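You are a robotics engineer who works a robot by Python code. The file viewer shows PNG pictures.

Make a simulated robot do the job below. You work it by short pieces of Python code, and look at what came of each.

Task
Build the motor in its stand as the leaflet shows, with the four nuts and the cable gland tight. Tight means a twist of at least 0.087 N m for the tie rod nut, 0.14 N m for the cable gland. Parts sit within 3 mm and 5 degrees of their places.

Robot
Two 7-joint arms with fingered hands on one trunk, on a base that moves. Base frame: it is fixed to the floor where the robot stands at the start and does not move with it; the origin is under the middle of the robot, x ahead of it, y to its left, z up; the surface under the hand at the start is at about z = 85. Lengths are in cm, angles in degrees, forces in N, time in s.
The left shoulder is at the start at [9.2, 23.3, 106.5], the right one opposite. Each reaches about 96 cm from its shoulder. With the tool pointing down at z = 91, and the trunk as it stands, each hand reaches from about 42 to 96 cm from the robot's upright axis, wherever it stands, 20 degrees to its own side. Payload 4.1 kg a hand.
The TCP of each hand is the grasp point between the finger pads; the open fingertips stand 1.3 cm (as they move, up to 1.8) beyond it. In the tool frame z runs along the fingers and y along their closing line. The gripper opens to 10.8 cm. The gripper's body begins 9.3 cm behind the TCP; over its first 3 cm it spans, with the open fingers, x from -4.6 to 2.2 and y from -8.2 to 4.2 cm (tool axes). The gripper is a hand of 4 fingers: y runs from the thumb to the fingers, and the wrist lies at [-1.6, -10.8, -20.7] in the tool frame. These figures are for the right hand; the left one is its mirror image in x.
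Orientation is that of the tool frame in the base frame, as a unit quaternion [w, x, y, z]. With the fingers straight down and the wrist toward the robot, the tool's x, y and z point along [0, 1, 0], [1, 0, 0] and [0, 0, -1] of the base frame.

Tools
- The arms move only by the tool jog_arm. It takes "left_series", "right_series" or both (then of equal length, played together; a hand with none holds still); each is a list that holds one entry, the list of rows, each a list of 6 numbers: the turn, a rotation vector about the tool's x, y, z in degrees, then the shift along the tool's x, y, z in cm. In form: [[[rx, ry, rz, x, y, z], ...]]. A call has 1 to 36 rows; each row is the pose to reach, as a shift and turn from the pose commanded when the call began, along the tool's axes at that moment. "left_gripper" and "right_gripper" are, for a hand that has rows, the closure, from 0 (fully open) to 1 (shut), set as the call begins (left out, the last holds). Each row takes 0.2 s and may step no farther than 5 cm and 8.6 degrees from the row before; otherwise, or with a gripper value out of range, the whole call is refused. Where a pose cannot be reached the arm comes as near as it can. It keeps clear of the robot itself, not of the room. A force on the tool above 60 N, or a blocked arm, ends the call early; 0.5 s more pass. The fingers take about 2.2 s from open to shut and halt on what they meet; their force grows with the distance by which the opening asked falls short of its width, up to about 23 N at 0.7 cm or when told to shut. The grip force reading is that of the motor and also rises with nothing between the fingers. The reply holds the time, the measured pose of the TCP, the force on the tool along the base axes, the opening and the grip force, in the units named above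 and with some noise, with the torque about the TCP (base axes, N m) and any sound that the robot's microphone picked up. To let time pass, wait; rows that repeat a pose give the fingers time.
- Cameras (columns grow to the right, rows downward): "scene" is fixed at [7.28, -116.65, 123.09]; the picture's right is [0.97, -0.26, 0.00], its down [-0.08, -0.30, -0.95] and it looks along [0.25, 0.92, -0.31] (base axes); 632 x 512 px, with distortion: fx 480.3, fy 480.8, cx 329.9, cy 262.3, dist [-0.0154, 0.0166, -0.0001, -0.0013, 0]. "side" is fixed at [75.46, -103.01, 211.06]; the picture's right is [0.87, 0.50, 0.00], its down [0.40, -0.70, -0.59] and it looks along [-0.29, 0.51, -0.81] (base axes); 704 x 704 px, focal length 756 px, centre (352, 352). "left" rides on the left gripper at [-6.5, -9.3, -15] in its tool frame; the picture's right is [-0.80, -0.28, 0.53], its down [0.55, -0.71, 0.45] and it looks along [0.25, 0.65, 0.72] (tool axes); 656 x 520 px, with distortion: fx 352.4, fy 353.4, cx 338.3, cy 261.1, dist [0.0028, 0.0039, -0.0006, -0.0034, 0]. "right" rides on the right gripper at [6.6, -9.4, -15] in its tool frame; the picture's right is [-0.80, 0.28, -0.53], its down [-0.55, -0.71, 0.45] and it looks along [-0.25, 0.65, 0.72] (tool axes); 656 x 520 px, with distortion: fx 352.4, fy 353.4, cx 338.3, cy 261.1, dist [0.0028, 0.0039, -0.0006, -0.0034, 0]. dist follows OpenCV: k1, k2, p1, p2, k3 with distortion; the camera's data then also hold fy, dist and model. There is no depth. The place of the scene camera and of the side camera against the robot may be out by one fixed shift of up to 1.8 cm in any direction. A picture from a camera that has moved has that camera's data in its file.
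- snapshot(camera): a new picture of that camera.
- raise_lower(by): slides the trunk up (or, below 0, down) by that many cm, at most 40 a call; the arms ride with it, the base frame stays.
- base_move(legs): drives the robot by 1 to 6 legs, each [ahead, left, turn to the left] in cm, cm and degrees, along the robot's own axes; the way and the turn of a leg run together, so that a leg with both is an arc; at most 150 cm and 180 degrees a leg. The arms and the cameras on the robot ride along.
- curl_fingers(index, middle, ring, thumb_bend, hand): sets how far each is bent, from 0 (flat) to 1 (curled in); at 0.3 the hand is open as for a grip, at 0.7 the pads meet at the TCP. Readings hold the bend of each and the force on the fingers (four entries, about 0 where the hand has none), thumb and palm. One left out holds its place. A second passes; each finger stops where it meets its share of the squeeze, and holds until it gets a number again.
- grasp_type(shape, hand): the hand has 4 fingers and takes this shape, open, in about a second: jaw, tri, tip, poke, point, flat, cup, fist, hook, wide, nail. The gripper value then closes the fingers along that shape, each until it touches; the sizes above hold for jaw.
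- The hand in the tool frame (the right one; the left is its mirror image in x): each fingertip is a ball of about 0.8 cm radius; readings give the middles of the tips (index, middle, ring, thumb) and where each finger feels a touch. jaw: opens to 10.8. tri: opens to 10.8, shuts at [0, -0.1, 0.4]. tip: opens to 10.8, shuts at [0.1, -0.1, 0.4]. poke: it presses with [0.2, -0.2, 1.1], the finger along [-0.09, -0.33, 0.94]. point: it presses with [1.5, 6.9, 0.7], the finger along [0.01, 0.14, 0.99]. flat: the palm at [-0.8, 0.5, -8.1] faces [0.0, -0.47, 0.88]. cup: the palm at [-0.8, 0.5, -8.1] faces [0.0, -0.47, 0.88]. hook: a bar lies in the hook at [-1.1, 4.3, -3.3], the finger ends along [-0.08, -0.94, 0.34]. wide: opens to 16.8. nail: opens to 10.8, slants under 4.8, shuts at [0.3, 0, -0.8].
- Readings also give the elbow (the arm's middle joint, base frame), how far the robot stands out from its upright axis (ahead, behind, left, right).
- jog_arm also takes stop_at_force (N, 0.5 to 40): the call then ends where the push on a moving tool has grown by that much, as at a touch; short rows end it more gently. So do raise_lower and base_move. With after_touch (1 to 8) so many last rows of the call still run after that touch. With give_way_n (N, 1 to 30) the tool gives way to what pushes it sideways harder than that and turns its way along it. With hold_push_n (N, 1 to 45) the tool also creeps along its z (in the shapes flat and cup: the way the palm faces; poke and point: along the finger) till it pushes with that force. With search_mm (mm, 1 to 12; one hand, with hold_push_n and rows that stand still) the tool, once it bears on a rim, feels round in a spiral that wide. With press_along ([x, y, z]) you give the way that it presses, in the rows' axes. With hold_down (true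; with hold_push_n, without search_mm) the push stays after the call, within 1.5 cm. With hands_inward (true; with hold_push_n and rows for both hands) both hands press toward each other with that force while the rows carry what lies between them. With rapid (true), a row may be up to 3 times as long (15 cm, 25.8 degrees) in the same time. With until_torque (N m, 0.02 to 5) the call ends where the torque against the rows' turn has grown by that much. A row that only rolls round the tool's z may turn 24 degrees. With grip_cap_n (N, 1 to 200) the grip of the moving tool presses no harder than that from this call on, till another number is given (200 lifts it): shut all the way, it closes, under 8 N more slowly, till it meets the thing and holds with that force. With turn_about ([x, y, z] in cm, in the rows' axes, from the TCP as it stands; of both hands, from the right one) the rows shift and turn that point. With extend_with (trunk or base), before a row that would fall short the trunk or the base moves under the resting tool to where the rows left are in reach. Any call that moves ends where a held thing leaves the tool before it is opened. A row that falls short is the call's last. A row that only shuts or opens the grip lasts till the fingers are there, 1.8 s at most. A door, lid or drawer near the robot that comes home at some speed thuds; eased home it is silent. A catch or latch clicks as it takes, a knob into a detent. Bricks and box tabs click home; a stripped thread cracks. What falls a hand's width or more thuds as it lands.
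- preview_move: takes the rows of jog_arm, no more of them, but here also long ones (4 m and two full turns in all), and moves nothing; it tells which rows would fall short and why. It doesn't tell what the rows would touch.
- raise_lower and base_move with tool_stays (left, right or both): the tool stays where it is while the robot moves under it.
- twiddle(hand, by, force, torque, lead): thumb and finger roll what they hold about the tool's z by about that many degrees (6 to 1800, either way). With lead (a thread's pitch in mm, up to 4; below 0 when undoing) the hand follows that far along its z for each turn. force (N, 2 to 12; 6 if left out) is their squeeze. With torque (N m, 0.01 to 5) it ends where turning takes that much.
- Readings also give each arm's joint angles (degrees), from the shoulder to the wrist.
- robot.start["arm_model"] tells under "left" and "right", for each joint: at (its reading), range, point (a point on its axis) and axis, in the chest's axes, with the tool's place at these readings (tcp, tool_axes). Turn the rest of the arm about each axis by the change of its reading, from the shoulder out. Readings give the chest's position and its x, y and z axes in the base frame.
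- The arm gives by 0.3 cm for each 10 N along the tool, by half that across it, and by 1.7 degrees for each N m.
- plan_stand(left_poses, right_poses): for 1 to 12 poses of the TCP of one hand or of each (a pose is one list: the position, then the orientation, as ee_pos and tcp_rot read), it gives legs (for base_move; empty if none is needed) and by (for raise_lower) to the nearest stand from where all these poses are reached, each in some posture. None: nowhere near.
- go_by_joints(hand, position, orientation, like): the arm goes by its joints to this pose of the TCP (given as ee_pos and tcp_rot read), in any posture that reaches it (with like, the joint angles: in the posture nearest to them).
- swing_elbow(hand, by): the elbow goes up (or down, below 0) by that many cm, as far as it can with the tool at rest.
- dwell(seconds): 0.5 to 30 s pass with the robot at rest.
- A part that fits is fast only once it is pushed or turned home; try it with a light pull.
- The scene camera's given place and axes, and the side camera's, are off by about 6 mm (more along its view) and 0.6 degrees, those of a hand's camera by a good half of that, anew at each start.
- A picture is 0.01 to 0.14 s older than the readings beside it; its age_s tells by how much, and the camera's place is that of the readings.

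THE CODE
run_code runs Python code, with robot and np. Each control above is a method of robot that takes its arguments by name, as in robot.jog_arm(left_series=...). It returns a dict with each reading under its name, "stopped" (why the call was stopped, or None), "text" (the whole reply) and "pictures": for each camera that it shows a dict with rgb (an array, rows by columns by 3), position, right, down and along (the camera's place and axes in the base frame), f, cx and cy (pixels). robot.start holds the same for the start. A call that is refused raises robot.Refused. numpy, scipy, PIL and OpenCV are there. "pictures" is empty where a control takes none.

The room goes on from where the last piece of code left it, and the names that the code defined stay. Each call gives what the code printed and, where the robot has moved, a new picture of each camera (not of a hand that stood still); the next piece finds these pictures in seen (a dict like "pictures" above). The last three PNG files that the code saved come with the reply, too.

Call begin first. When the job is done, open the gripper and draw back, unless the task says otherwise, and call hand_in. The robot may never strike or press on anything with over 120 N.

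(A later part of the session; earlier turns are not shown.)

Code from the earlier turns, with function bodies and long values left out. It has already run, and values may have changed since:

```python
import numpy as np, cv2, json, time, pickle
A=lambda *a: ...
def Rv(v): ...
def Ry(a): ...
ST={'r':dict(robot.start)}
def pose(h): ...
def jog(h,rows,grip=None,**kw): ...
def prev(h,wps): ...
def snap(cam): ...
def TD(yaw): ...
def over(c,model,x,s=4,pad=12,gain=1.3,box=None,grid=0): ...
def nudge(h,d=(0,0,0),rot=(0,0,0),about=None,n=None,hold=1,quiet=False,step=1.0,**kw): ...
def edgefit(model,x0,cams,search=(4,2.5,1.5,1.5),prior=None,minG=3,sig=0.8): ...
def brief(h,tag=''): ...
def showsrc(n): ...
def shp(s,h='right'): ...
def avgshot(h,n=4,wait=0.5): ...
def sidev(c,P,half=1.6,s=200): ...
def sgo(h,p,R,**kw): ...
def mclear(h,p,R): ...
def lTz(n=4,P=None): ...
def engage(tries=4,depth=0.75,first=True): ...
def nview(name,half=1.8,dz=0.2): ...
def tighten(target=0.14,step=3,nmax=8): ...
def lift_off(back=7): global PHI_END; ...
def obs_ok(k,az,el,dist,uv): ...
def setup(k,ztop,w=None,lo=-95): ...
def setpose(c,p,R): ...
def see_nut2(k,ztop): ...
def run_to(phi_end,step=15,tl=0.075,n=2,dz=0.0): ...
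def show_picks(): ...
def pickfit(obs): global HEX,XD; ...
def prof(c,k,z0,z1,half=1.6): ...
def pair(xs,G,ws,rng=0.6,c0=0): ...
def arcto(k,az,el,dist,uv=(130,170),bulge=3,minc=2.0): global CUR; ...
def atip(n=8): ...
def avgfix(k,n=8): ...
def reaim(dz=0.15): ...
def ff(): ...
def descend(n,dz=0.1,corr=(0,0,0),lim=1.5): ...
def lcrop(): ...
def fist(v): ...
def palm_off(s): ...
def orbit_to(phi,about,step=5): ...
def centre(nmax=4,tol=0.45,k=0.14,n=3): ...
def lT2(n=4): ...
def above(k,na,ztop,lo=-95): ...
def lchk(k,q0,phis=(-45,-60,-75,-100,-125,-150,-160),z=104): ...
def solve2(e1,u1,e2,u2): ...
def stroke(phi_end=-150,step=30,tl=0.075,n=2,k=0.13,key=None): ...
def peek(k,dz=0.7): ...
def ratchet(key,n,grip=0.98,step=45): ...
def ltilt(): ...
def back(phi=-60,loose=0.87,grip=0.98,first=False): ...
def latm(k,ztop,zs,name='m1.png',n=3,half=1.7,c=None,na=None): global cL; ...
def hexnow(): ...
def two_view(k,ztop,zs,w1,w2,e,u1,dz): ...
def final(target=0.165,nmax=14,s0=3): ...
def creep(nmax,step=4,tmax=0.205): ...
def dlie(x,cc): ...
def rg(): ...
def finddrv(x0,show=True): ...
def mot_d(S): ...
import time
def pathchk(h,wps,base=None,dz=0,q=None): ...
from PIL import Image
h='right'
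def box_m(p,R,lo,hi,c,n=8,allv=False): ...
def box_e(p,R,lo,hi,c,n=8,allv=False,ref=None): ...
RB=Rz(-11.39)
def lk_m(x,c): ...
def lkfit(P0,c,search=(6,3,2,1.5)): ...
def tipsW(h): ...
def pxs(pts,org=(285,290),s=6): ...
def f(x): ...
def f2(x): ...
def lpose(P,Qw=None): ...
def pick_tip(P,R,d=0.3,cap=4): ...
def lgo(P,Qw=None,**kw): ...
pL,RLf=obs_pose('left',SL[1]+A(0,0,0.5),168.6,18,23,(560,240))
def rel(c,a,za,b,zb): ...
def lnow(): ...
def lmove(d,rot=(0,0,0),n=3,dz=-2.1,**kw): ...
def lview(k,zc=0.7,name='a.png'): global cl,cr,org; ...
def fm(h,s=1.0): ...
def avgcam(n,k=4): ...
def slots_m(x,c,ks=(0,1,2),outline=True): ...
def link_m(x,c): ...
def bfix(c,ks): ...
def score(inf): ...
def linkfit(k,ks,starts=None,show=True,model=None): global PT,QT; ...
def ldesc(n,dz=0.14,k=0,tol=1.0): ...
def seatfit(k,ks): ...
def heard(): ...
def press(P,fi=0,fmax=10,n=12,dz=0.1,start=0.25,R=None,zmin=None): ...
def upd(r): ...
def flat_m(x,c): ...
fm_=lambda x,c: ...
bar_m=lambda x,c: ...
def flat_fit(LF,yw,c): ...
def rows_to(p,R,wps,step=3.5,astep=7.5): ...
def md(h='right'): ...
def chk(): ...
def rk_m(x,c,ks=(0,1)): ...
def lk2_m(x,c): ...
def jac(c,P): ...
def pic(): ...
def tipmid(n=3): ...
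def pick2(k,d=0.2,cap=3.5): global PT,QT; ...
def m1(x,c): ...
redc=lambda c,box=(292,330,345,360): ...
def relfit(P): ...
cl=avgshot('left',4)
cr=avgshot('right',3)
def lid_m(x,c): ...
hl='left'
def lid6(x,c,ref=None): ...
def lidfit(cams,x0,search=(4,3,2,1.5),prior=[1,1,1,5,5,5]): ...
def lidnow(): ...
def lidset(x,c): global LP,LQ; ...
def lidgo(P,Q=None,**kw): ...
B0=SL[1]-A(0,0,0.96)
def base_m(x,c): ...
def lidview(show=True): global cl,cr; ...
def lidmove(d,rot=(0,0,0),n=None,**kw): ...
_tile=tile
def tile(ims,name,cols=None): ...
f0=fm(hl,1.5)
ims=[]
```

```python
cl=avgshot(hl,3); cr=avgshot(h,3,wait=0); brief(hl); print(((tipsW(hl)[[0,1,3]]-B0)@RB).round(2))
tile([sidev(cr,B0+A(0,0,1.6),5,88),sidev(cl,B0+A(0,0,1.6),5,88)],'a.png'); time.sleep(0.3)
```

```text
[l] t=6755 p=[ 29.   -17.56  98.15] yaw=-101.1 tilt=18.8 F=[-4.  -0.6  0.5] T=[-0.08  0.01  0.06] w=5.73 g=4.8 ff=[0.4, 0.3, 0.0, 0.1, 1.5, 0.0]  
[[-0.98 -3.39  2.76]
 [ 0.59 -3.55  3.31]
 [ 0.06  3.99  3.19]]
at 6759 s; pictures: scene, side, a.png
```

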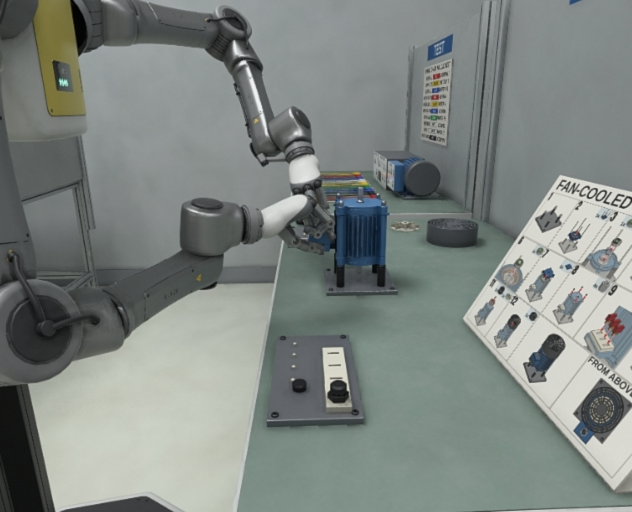

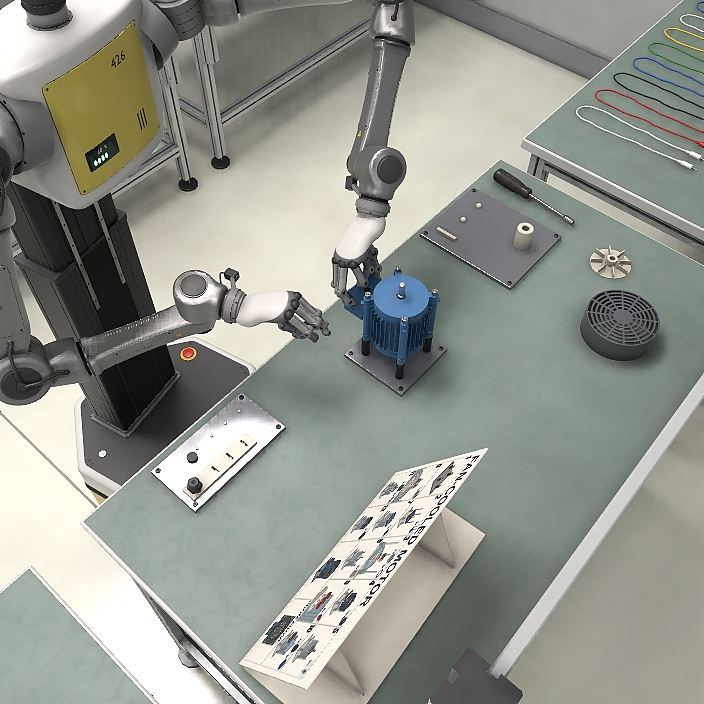

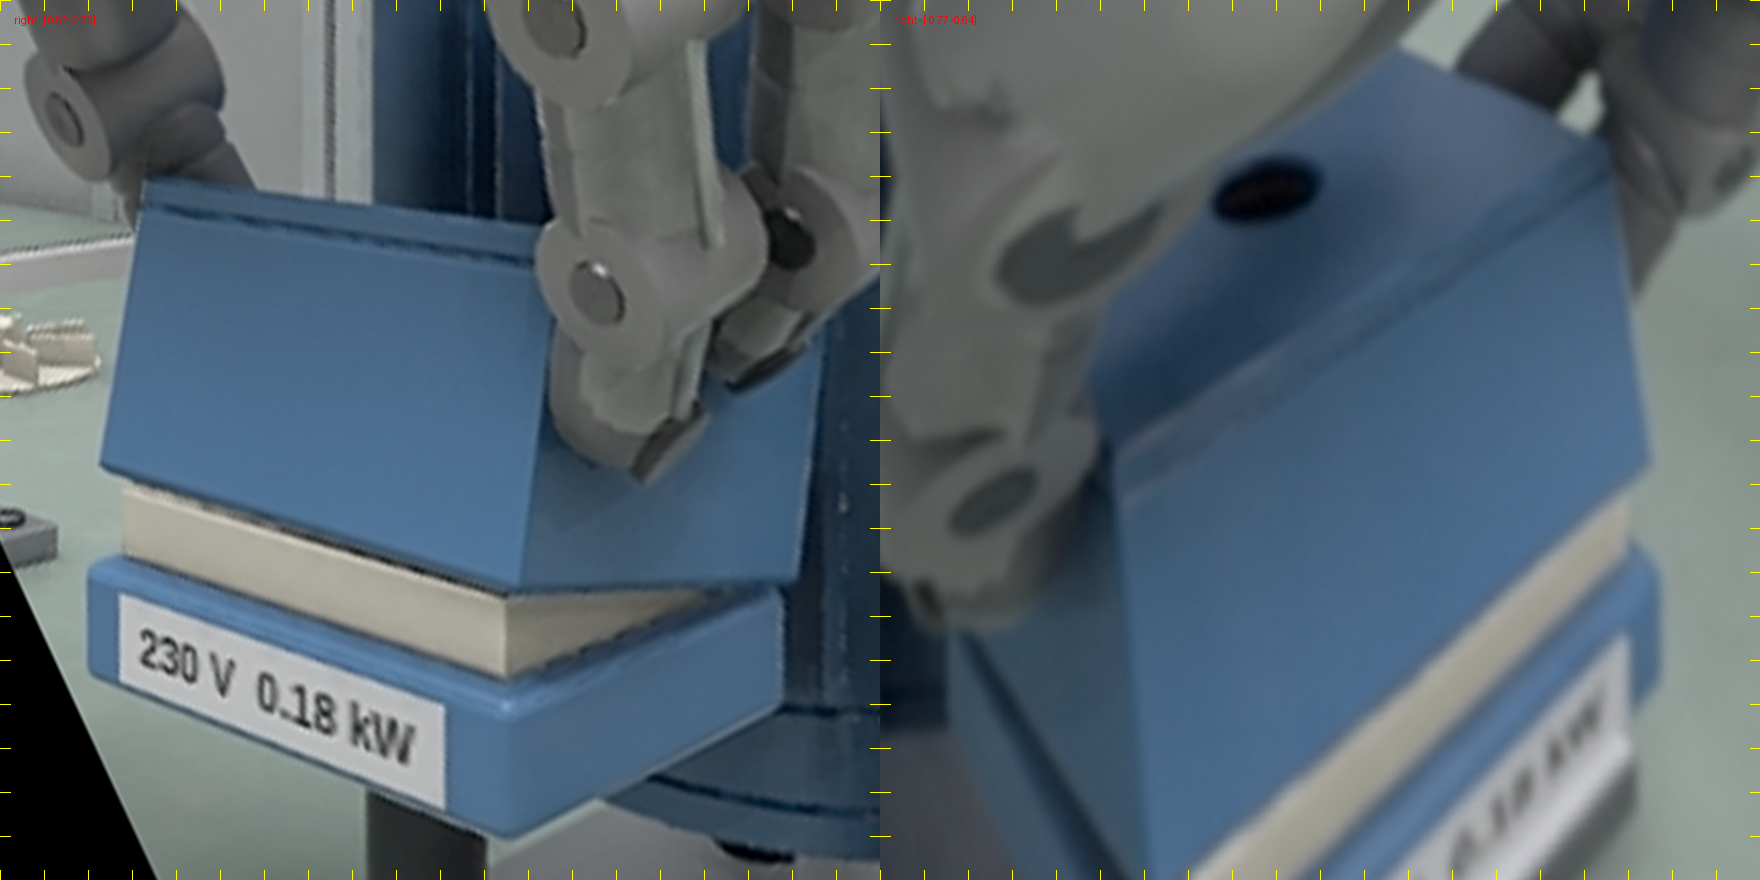

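```python
cl=avgshot(hl,3); cr=avgshot(h,3,wait=0)
Image.fromarray(cl['rgb']).save('b.png'); 
tile([sidev(cr,B0+A(0,0,1.6),5,88),sidev(cl,B0+A(0,0,1.6),5,88)],'a.png'); time.sleep(0.3)
brief(hl); brief(h)
print((tipsW(hl)-B0)@RB)
```

```text
[l] t=6763 p=[ 28.99 -17.55  98.15] yaw=-101.1 tilt=18.9 F=[-5.3 -0.8  0.6] T=[-0.29  0.17  0.11] w=5.76 g=4.7 ff=[0.0, 0.1, 0.1, 0.1, 0.0, 0.0]  
[r] t=6763 p=[ 27.54 -31.29  98.42] yaw=15.5 tilt=46.9 F=[ 0.   0.  -0.3] T=[-0.04  0.03 -0.01] w=1.76 g=0.1 ff=[0.1, 0.0, 0.1, 0.0, 0.0, 0.0]  
[[-0.99 -3.38  2.77]
 [ 0.58 -3.55  3.32]
 [-0.09  0.66 10.81]
 [ 0.05  4.    3.18]]
at 6766 s; pictures: scene, side, b.png, a.png
```

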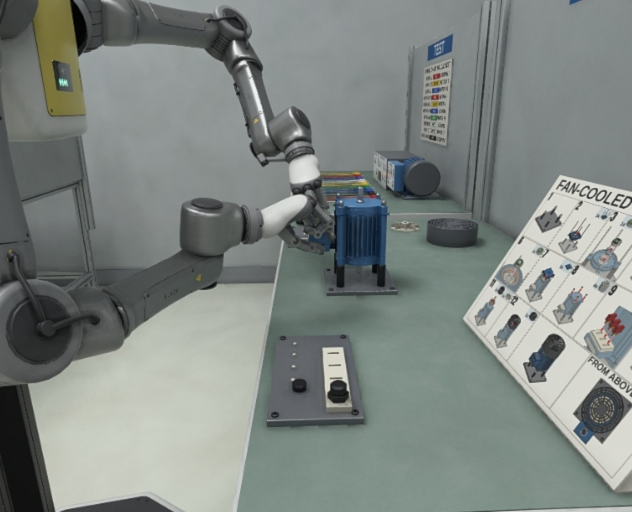

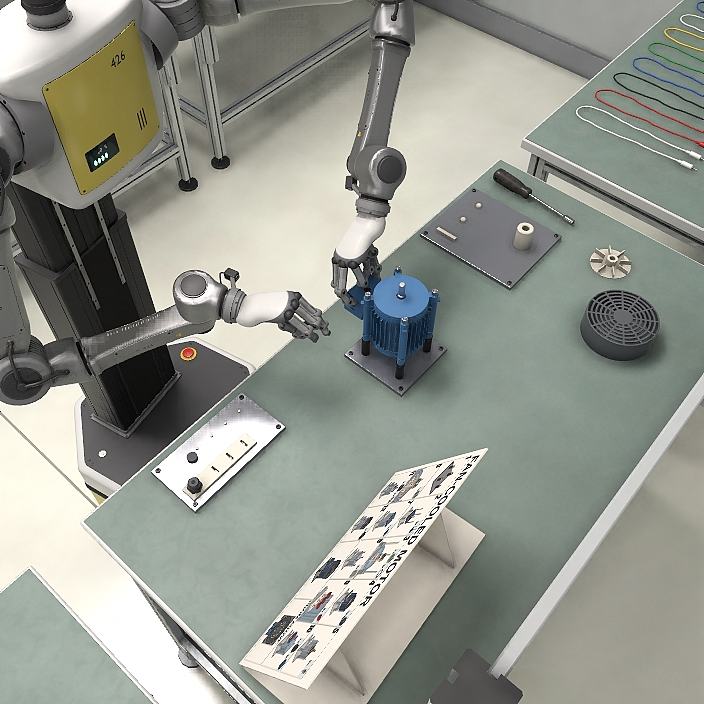

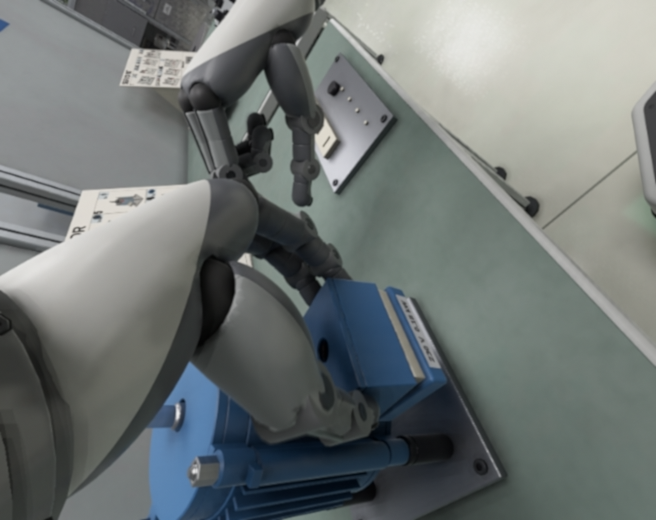

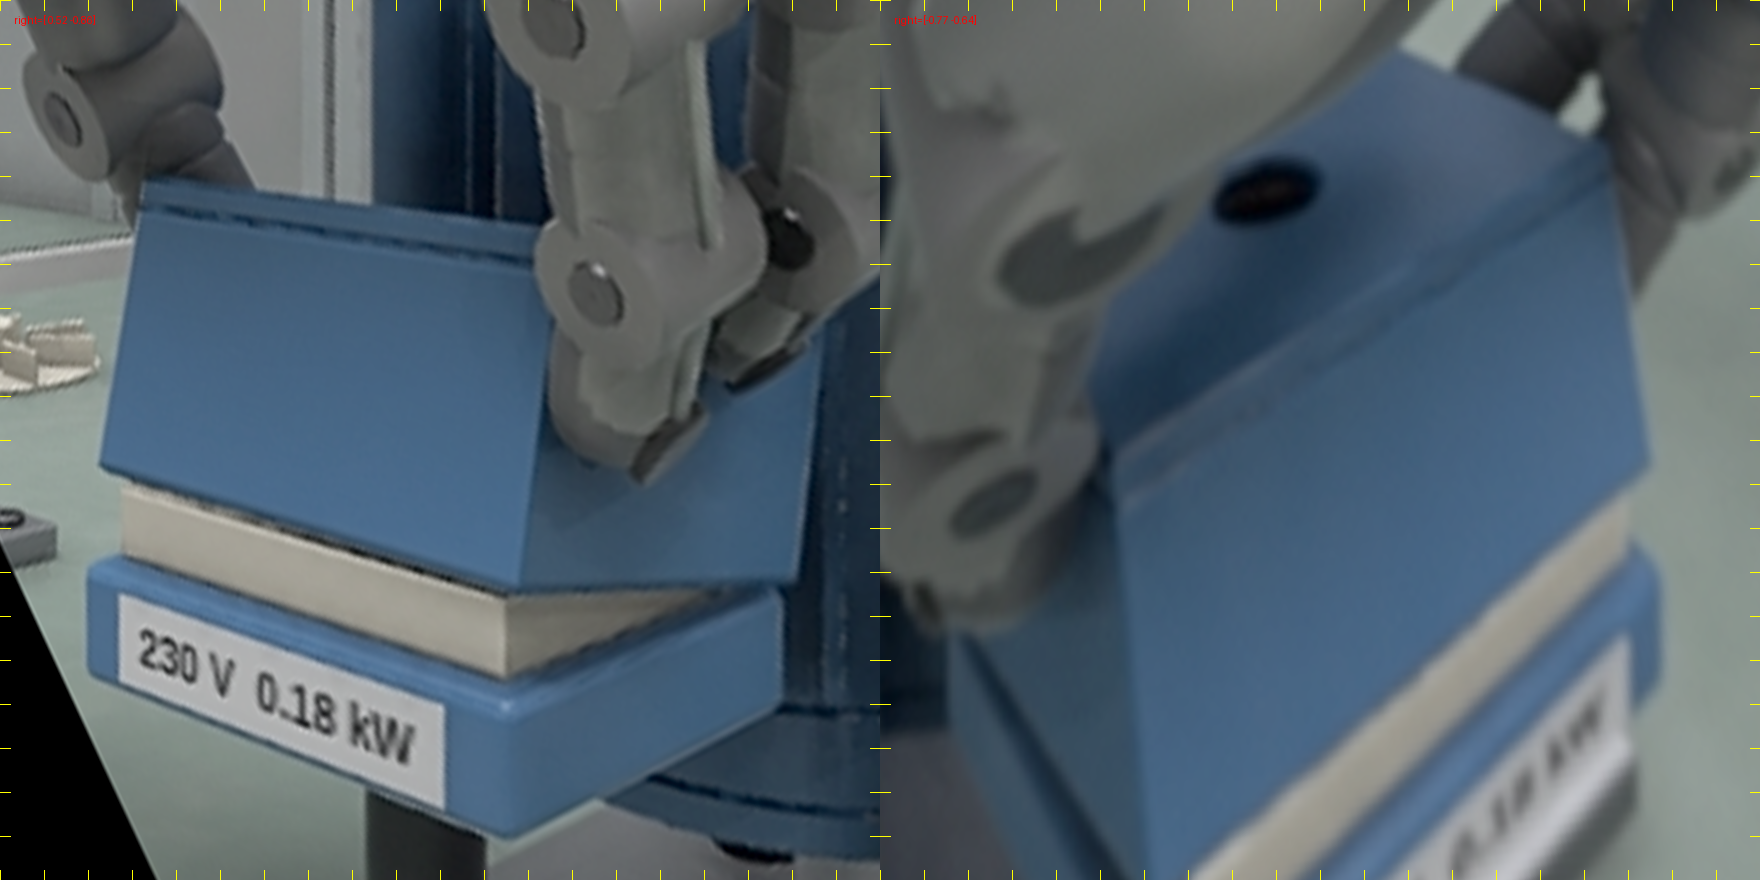

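```python
print(ST['r'].get(hl+'_touches'), [k for k in ST['r'].keys() if k.startswith('left')])
print(md(hl))
ims=[]
for i in range(3):
    r=nudge(hl,RB@A(-0.12,0,0),n=1,hold=3)
    cr=avgshot(h,2,wait=0); ims.append(sidev(cr,B0+A(0,0,1.6),5,60))
    print(((tipsW(hl)-B0)@RB).round(2))
tile(ims,'a.png',3); time.sleep(0.3)
```

```text
None ['left_ee_pos', 'left_tcp_rot', 'left_wrist_force', 'left_torque', 'left_gripper_width', 'left_grip_force', 'left_shape', 'left_bend', 'left_finger forces', 'left_fingertips', 'left_joint angles', 'left_elbow', 'left_mean force', "left joints allow a turn about the tool's z of", 'left_touch', 'left hand out of reach, approached as far as the arm can']
8.4
[l] t=6771 p=[ 28.85 -17.53  98.22] yaw=-101.1 tilt=18.9 F=[-2.5 -0.3  0.7] T=[-0.04  0.    0.05] w=5.8 g=5.0 ff=[0.6, 0.3, 0.1, 0.1, 1.7, 0.0]  
[[-1.13 -3.39  2.84]
 [ 0.44 -3.55  3.39]
 [-0.23  0.65 10.88]
 [-0.09  3.99  3.25]]
[l] t=6773 p=[ 28.74 -17.51  98.18] yaw=-101.0 tilt=18.9 F=[-5.   0.3  0.9] T=[-0.17  0.09  0.19] w=5.8 g=4.9 ff=[0.0, 0.0, 0.0, 0.1, 0.0, 0.0]  
[[-1.24 -3.39  2.8 ]
 [ 0.33 -3.55  3.35]
 [-0.35  0.65 10.84]
 [-0.21  3.99  3.21]]
[l] t=6776 p=[ 28.9  -17.45  98.3 ] yaw=-101.0 tilt=18.9 F=[-0.8  1.5  0.7] T=[ 0.04 -0.09  0.01] w=5.8 g=4.6 ff=[0.5, 0.3, 0.1, 0.1, 2.0, 0.0]  
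[[-1.2  -3.22  2.91]
 [ 0.48 -3.46  3.47]
 [-0.2   0.74 10.96]
 [-0.06  4.08  3.33]]
at 6776 s; pictures: scene, side, a.png
```

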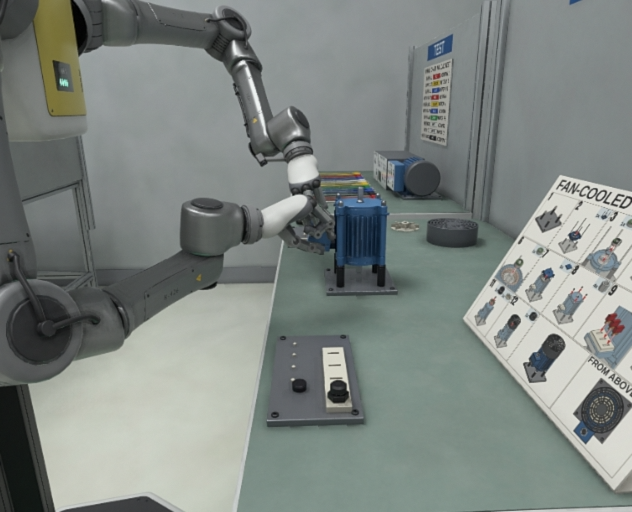

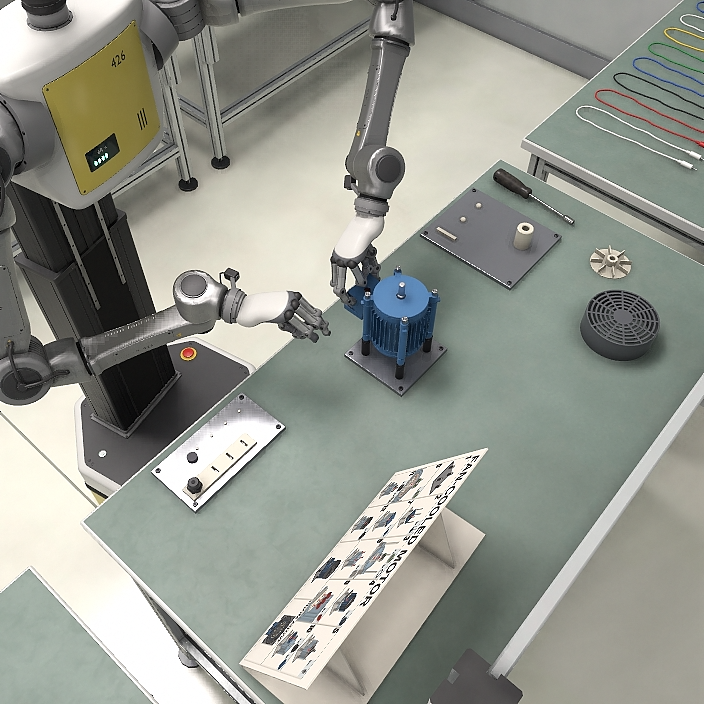

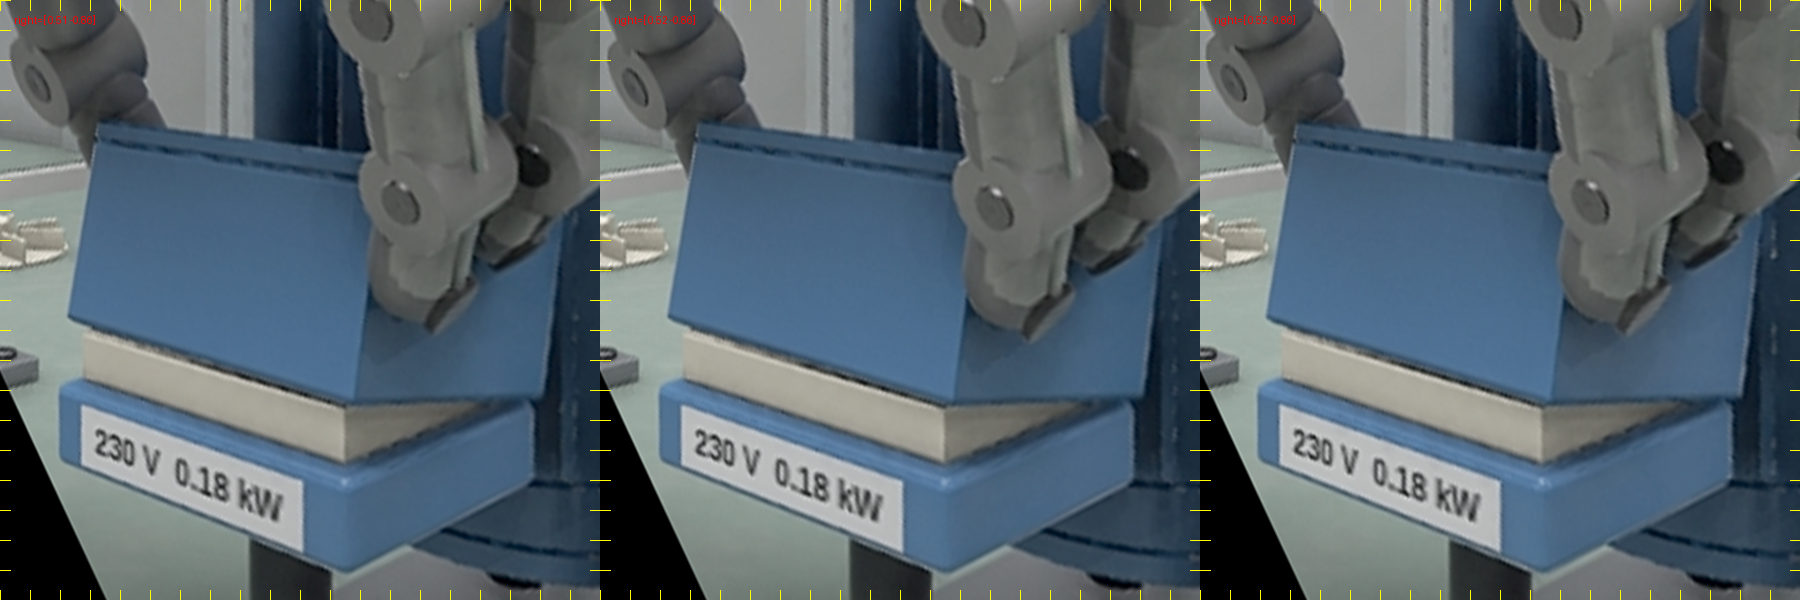

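```python
ims=[]
for g in (0.45,0.3,0.2):
    r=jog(hl,[[0]*6]*4,grip=g); brief(hl); print(((tipsW(hl)-B0)@RB).round(2))
    cr=avgshot(h,2,wait=0); ims.append(sidev(cr,B0+A(0,0,1.6),5,60))
tile(ims,'a.png',3); time.sleep(0.3)
```

```text
[l] t=6777 p=[ 28.81 -17.51  98.26] yaw=-101.2 tilt=18.9 F=[-0.7  1.9  1.2] T=[ 0.03 -0.05  0.  ] w=6.11 g=5.1 ff=[0.2, 0.2, 0.1, 0.0, 1.0, 0.0]  
[[-1.36 -3.57  2.86]
 [ 0.33 -3.69  3.49]
 [-0.07  0.78 10.25]
 [-0.12  4.    3.31]]
[l] t=6780 p=[ 28.78 -17.52  98.29] yaw=-101.2 tilt=18.9 F=[-0.2 -1.1  0.2] T=[-0.02  0.01  0.02] w=7.7 g=0.1 ff=[0.0, 0.0, 0.0, 0.0, 0.0, 0.0]  
[[-1.44 -4.53  2.91]
 [ 0.41 -4.56  3.53]
 [-0.07  0.83 10.1 ]
 [-0.11  4.49  3.41]]
[l] t=6781 p=[ 28.78 -17.51  98.29] yaw=-101.2 tilt=18.9 F=[ 0.  -0.8 -0.5] T=[ 0.01 -0.02  0.02] w=8.5 g=0.0 ff=[0.0, 0.0, 0.1, 0.1, 0.1, 0.1]  
[[-1.46 -5.16  2.94]
 [ 0.48 -5.1   3.46]
 [-0.08  0.84 10.1 ]
 [-0.04  5.09  3.49]]
at 6781 s; pictures: scene, left, side, a.png
```

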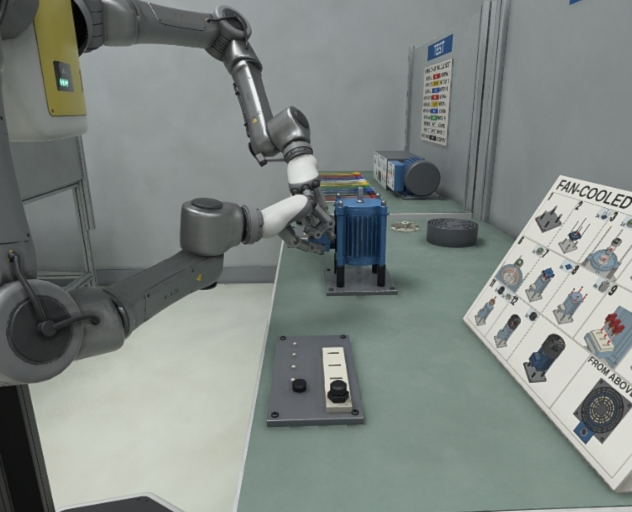

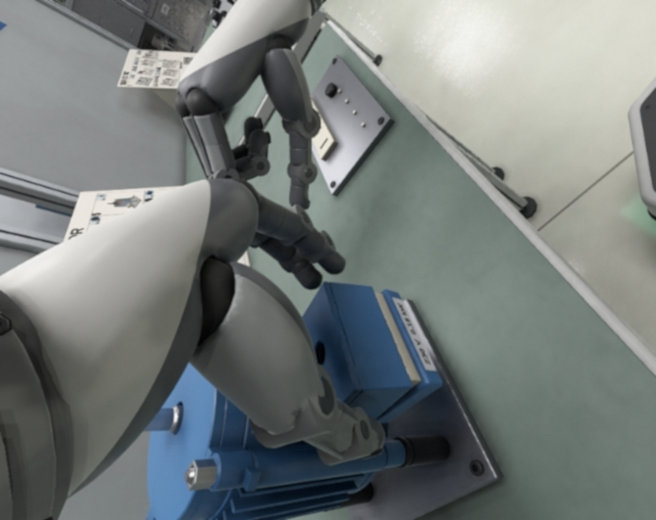

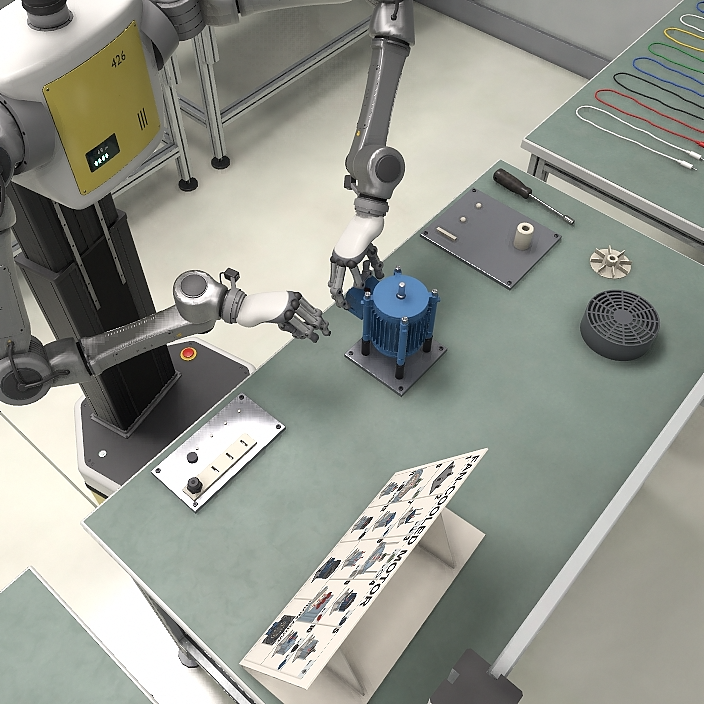

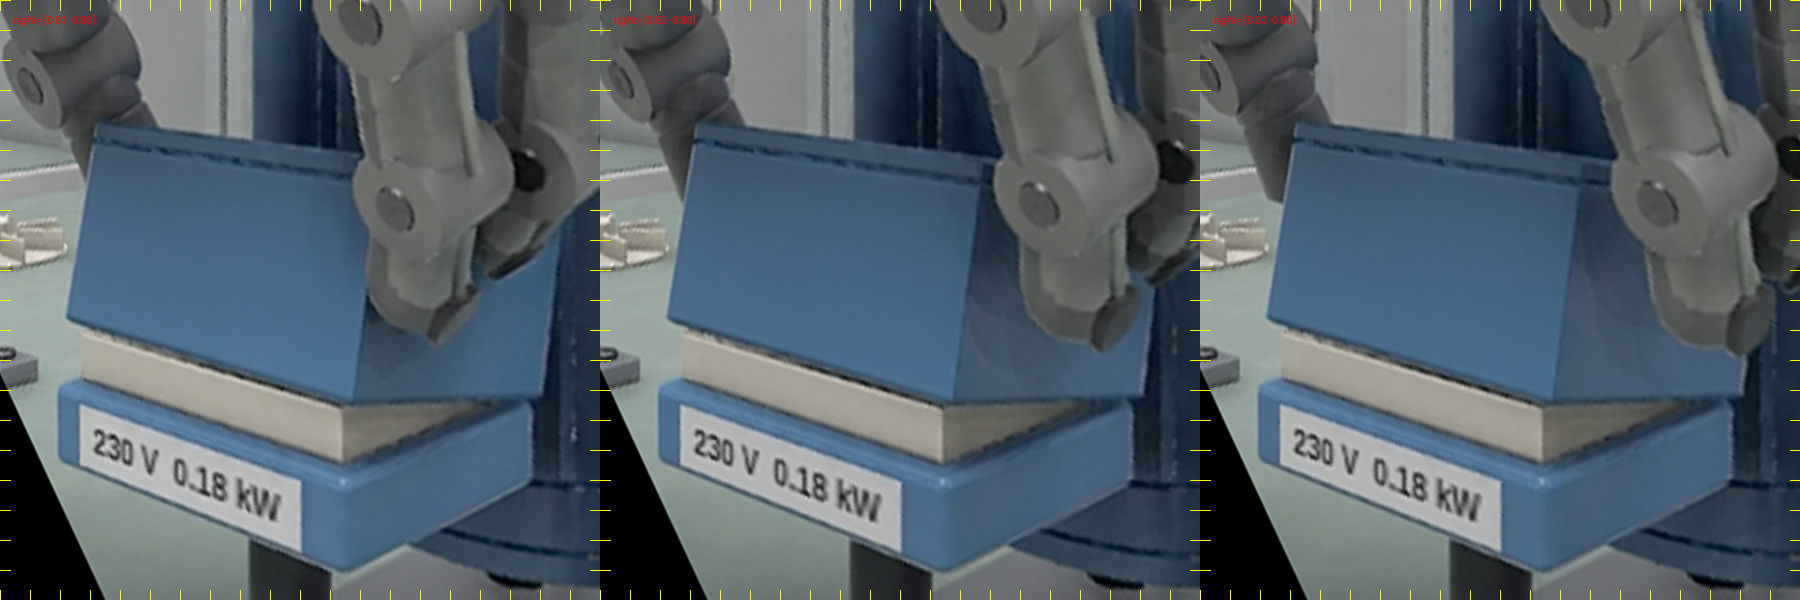

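```python
p,R=pose(hl)
sgo(hl,p-R[:,2]*6,R,step=1.0)
print(pL,RLf.round(2)); 
cpos=pL+RLf@A(-6.5,-9.3,-15); print('cam',((cpos-B0)@RB).round(1))
print(prev(hl,[(pL,RLf)])[:300])
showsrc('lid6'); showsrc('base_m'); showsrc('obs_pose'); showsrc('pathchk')
```

```text
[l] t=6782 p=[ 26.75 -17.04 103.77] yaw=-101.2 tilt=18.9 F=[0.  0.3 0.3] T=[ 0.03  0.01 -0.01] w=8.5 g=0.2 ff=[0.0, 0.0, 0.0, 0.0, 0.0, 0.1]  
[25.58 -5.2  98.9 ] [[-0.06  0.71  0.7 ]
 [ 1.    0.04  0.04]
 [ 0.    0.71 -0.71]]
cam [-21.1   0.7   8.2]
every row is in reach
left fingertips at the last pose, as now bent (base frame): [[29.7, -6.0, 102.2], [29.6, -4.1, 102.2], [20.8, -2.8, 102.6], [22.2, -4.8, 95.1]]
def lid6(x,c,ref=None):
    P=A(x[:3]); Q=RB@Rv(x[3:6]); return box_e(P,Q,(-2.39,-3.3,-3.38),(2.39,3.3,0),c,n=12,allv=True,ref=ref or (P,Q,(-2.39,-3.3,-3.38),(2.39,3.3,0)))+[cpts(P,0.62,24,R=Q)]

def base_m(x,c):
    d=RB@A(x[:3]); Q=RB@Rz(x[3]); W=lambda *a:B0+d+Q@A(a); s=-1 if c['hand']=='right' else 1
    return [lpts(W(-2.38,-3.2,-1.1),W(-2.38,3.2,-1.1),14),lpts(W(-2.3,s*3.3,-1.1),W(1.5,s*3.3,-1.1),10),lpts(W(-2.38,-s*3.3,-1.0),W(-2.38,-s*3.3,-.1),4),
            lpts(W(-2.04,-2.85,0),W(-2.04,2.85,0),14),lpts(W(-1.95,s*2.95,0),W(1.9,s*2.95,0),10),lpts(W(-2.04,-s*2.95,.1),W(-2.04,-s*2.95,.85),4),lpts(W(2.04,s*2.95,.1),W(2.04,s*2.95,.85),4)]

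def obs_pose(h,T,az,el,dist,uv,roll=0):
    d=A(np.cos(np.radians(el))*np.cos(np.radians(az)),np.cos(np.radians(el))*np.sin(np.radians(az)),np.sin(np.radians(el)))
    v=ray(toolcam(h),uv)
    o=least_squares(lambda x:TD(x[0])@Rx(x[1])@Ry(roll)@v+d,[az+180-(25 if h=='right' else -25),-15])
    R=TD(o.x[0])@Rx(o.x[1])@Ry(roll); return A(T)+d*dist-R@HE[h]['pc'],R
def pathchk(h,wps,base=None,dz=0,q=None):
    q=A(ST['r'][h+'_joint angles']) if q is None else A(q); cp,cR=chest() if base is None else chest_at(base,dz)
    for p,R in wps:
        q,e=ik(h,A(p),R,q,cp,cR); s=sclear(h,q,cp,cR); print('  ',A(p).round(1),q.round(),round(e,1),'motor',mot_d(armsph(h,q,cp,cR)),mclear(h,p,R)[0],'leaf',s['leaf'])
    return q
at 6783 s; pictures: scene, left, side
```

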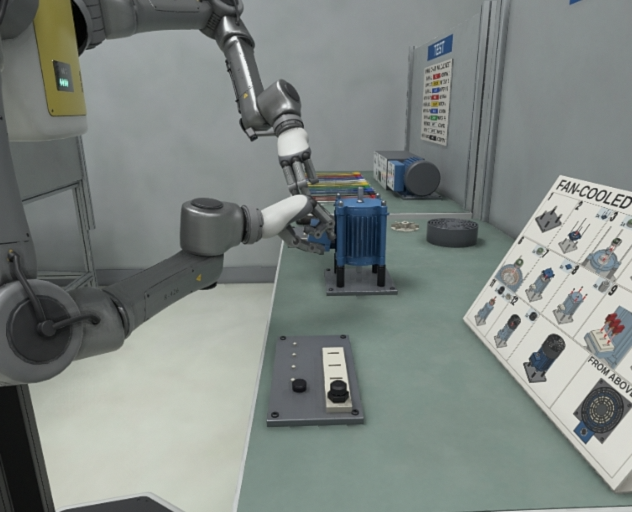

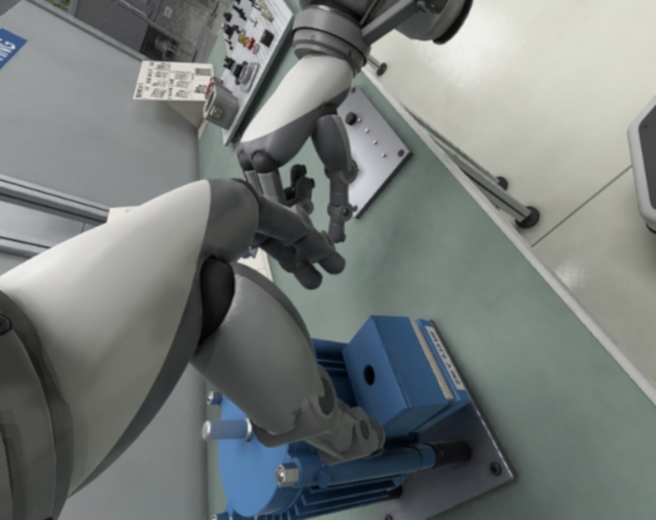

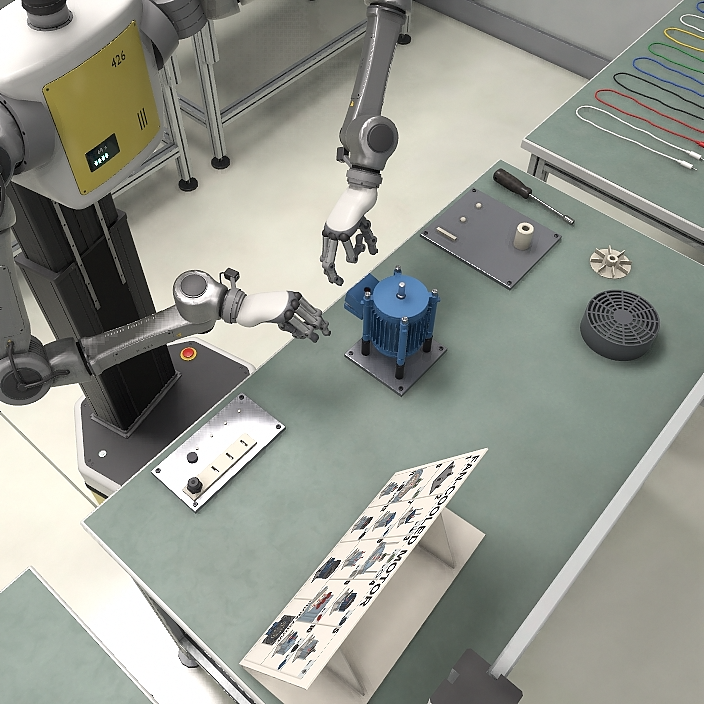

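```python
def lidview2(x0,show=True,hands=None,prior=[1,1,1,4,4,4]):
    cams=[]
    for k,hh in enumerate(hands or (hl,h)):
        c=avgshot(hh,3,wait=0.5 if k==0 else 0)
        bm=lambda x,c:[base_m(x,c)[i] for i in (0,1,2,3)]
        xb,inf=edgefit(bm,A(0,0,0,0),[c],search=(4,3,2,1.5),prior=[.2,.2,.1,.2]); print(c['hand'],'base',xb.round(2),inf); c=dict(c); c['position']=c['position']-RB@xb[:3]; c['xb']=xb; cams.append(c)
    x,inf,m=lidfit(cams,A(x0),search=(6,4,3,2,1.5),prior=prior)
    x,inf,m=lidfit(cams,x,prior=prior); Q=RB@Rv(x[3:]); bt=(x[:3]+Q@A(0,0,-3.38)-B0)@RB; print('lid top',((x[:3]-B0)@RB).round(2),'bottom centre',bt.round(2),'rot',x[3:].round(1),inf)
    if show: tile([over(c,lambda x,c:m(x,c)+base_m(A(0,0,0,0),c)[:4],x,6,pad=10) for c in cams],'a.png'); time.sleep(0.3)
    return x,cams
x0=np.r_[B0+RB@A(0.15+3.38*np.sin(np.radians(12)),0,0.5+3.38*np.cos(np.radians(12))),0,12,0]
xl,cams=lidview2(x0)
```

```text
left base [-0.09  0.18 -0.02 -0.03] used 36/42 med 0.13px in 0.92
right base [-0.11 -0.01 -0.03 -0.03] used 41/42 med 0.12px in 0.85
lid top [0.7  0.01 4.08] bottom centre [0.08 0.04 0.76] rot [ 0.3 10.7 -1.2] used 236/264 med 0.35px in 0.75
at 6783 s; pictures: scene, side, a.png
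```

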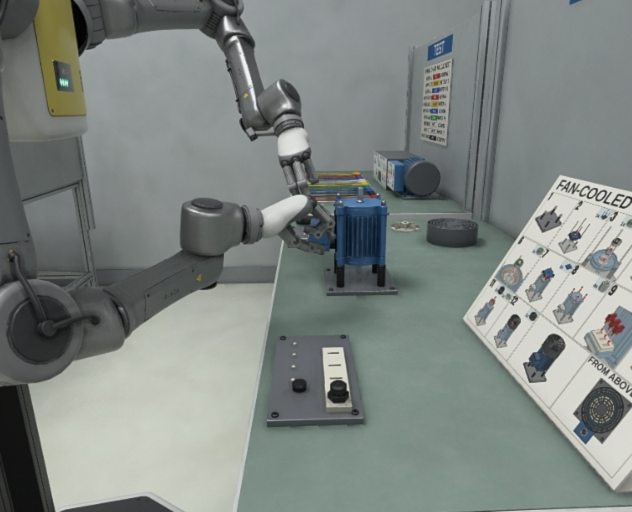

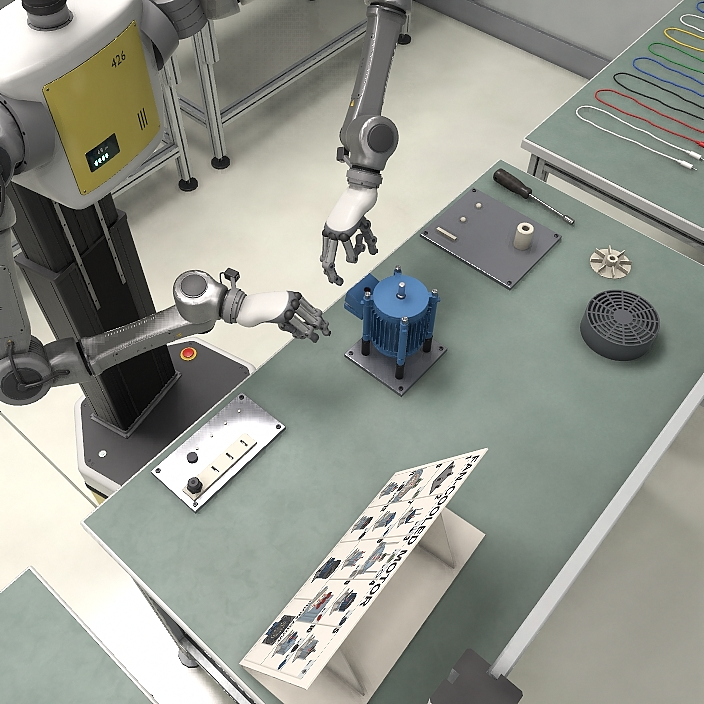

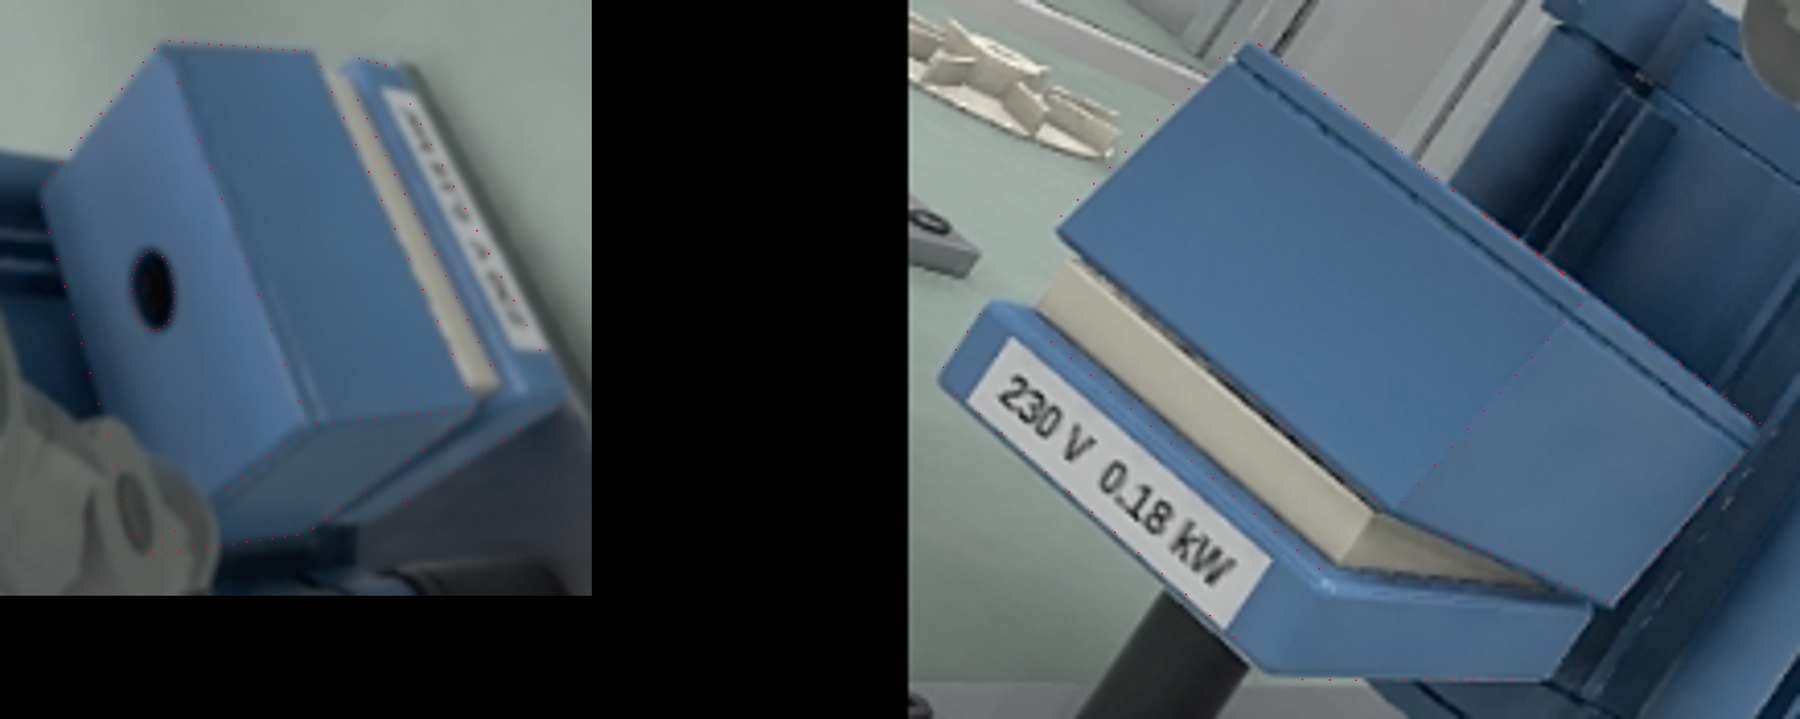

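```python
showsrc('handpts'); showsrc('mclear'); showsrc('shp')
p,R=pose(hl); sgo(hl,p+RB@A(-2,0,1.5),R,step=1.0)
shp('poke',hl); print(A(ST['r'][hl+'_fingertips']).round(2), ST['r'][hl+'_bend'])
HO=xl[:3].copy()
for lean in (19,25,30,35):
    R_=TD(-101.4)@Ry(lean); t=A(ST['r'][hl+'_fingertips'])[0]; p_=HO+A(0,0,0.5)-R_@t
    print(lean,mclear(hl,p_,R_),prev(hl,[(p_,R_)])[:60], ((p_+A(ST['r'][hl+'_fingertips'])@R_.T-B0)@RB).round(1).tolist())
```

```text
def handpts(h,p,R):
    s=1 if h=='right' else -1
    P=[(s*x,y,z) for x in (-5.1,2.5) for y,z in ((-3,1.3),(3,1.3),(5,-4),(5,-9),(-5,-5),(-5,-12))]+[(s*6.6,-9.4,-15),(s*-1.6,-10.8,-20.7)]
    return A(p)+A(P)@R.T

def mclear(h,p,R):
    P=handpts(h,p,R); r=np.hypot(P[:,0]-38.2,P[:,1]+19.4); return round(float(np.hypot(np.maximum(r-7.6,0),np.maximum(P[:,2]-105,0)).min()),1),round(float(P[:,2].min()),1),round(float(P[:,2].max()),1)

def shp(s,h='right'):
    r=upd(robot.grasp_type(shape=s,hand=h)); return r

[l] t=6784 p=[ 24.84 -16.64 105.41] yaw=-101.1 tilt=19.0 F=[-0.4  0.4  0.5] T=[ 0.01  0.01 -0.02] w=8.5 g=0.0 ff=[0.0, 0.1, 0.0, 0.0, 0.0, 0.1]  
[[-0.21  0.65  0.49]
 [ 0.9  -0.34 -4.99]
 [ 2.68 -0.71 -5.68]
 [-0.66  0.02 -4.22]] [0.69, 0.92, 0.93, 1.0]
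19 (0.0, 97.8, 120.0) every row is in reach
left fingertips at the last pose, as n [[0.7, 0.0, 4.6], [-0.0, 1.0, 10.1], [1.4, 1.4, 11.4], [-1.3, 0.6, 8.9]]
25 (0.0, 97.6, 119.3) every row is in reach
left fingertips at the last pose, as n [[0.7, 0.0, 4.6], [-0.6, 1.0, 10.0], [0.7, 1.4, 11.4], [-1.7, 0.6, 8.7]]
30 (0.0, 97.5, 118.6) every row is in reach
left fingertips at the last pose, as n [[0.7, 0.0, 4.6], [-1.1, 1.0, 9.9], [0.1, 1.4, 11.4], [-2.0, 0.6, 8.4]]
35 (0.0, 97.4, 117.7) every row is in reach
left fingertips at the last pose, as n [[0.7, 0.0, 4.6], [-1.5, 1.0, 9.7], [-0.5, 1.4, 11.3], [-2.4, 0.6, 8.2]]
at 6786 s; pictures: scene, left, side
```

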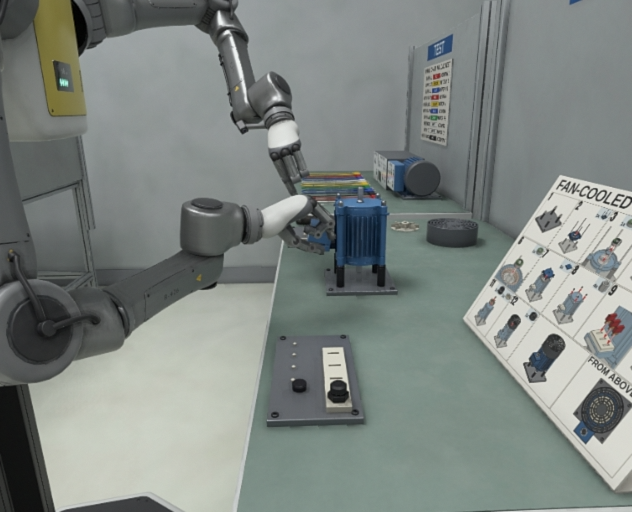

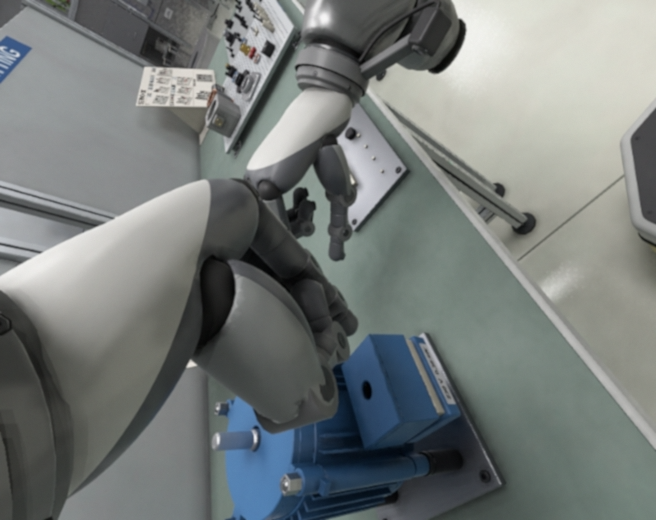

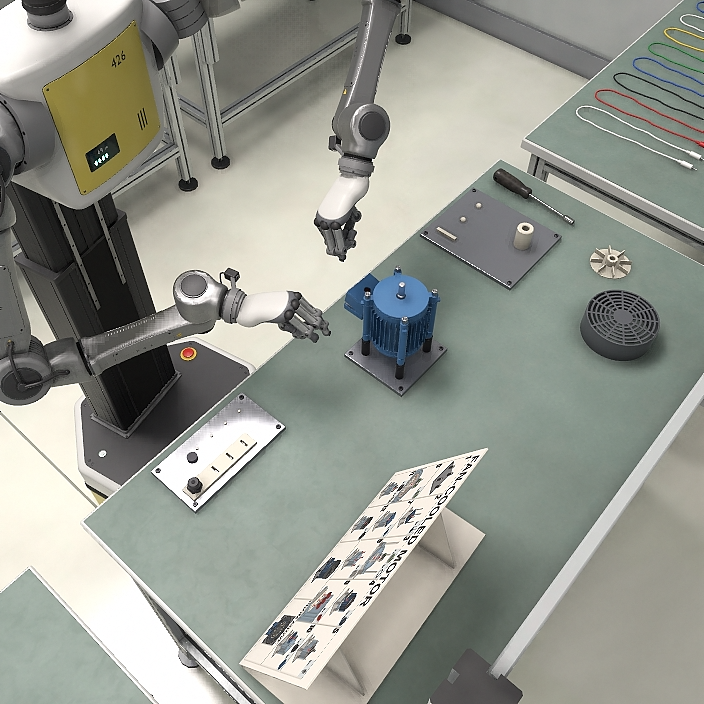

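```python
RP=TD(-101.4)@Ry(30); t=A(ST['r'][hl+'_fingertips'])[0]
sgo(hl,HO+RB@A(-1,0,4)-RP@t,RP,step=1.5)
sgo(hl,HO+A(0,0,1.4)-RP@t,RP,step=0.7)
cl=avgshot(hl,2); cr=avgshot(h,2,wait=0)
print(((tipsW(hl)[0]-B0)@RB).round(2))
tile([sidev(cr,B0+A(0,0,3),5,88),sidev(cl,B0+A(0,0,3),5,88)],'a.png'); time.sleep(0.3)
```

```text
[l] t=6787 p=[ 29.22 -16.86 103.24] yaw=-101.4 tilt=29.8 F=[ 0.  -0.4  0.4] T=[ 0.04 -0.01 -0.01] w=0.0 g=0.0 ff=[0.0, 0.0, 0.0, 0.1, 0.0, 0.1]  
[l] t=6788 p=[ 30.11 -17.09 100.72] yaw=-101.4 tilt=30.2 F=[ 0.5  0.9 -0.4] T=[0.01 0.02 0.01] w=0.0 g=0.0 ff=[0.0, 0.0, 0.0, 0.2, 0.0, 0.0]  
[0.47 0.88 5.6 ]
at 6789 s; pictures: scene, left, side, a.png
```

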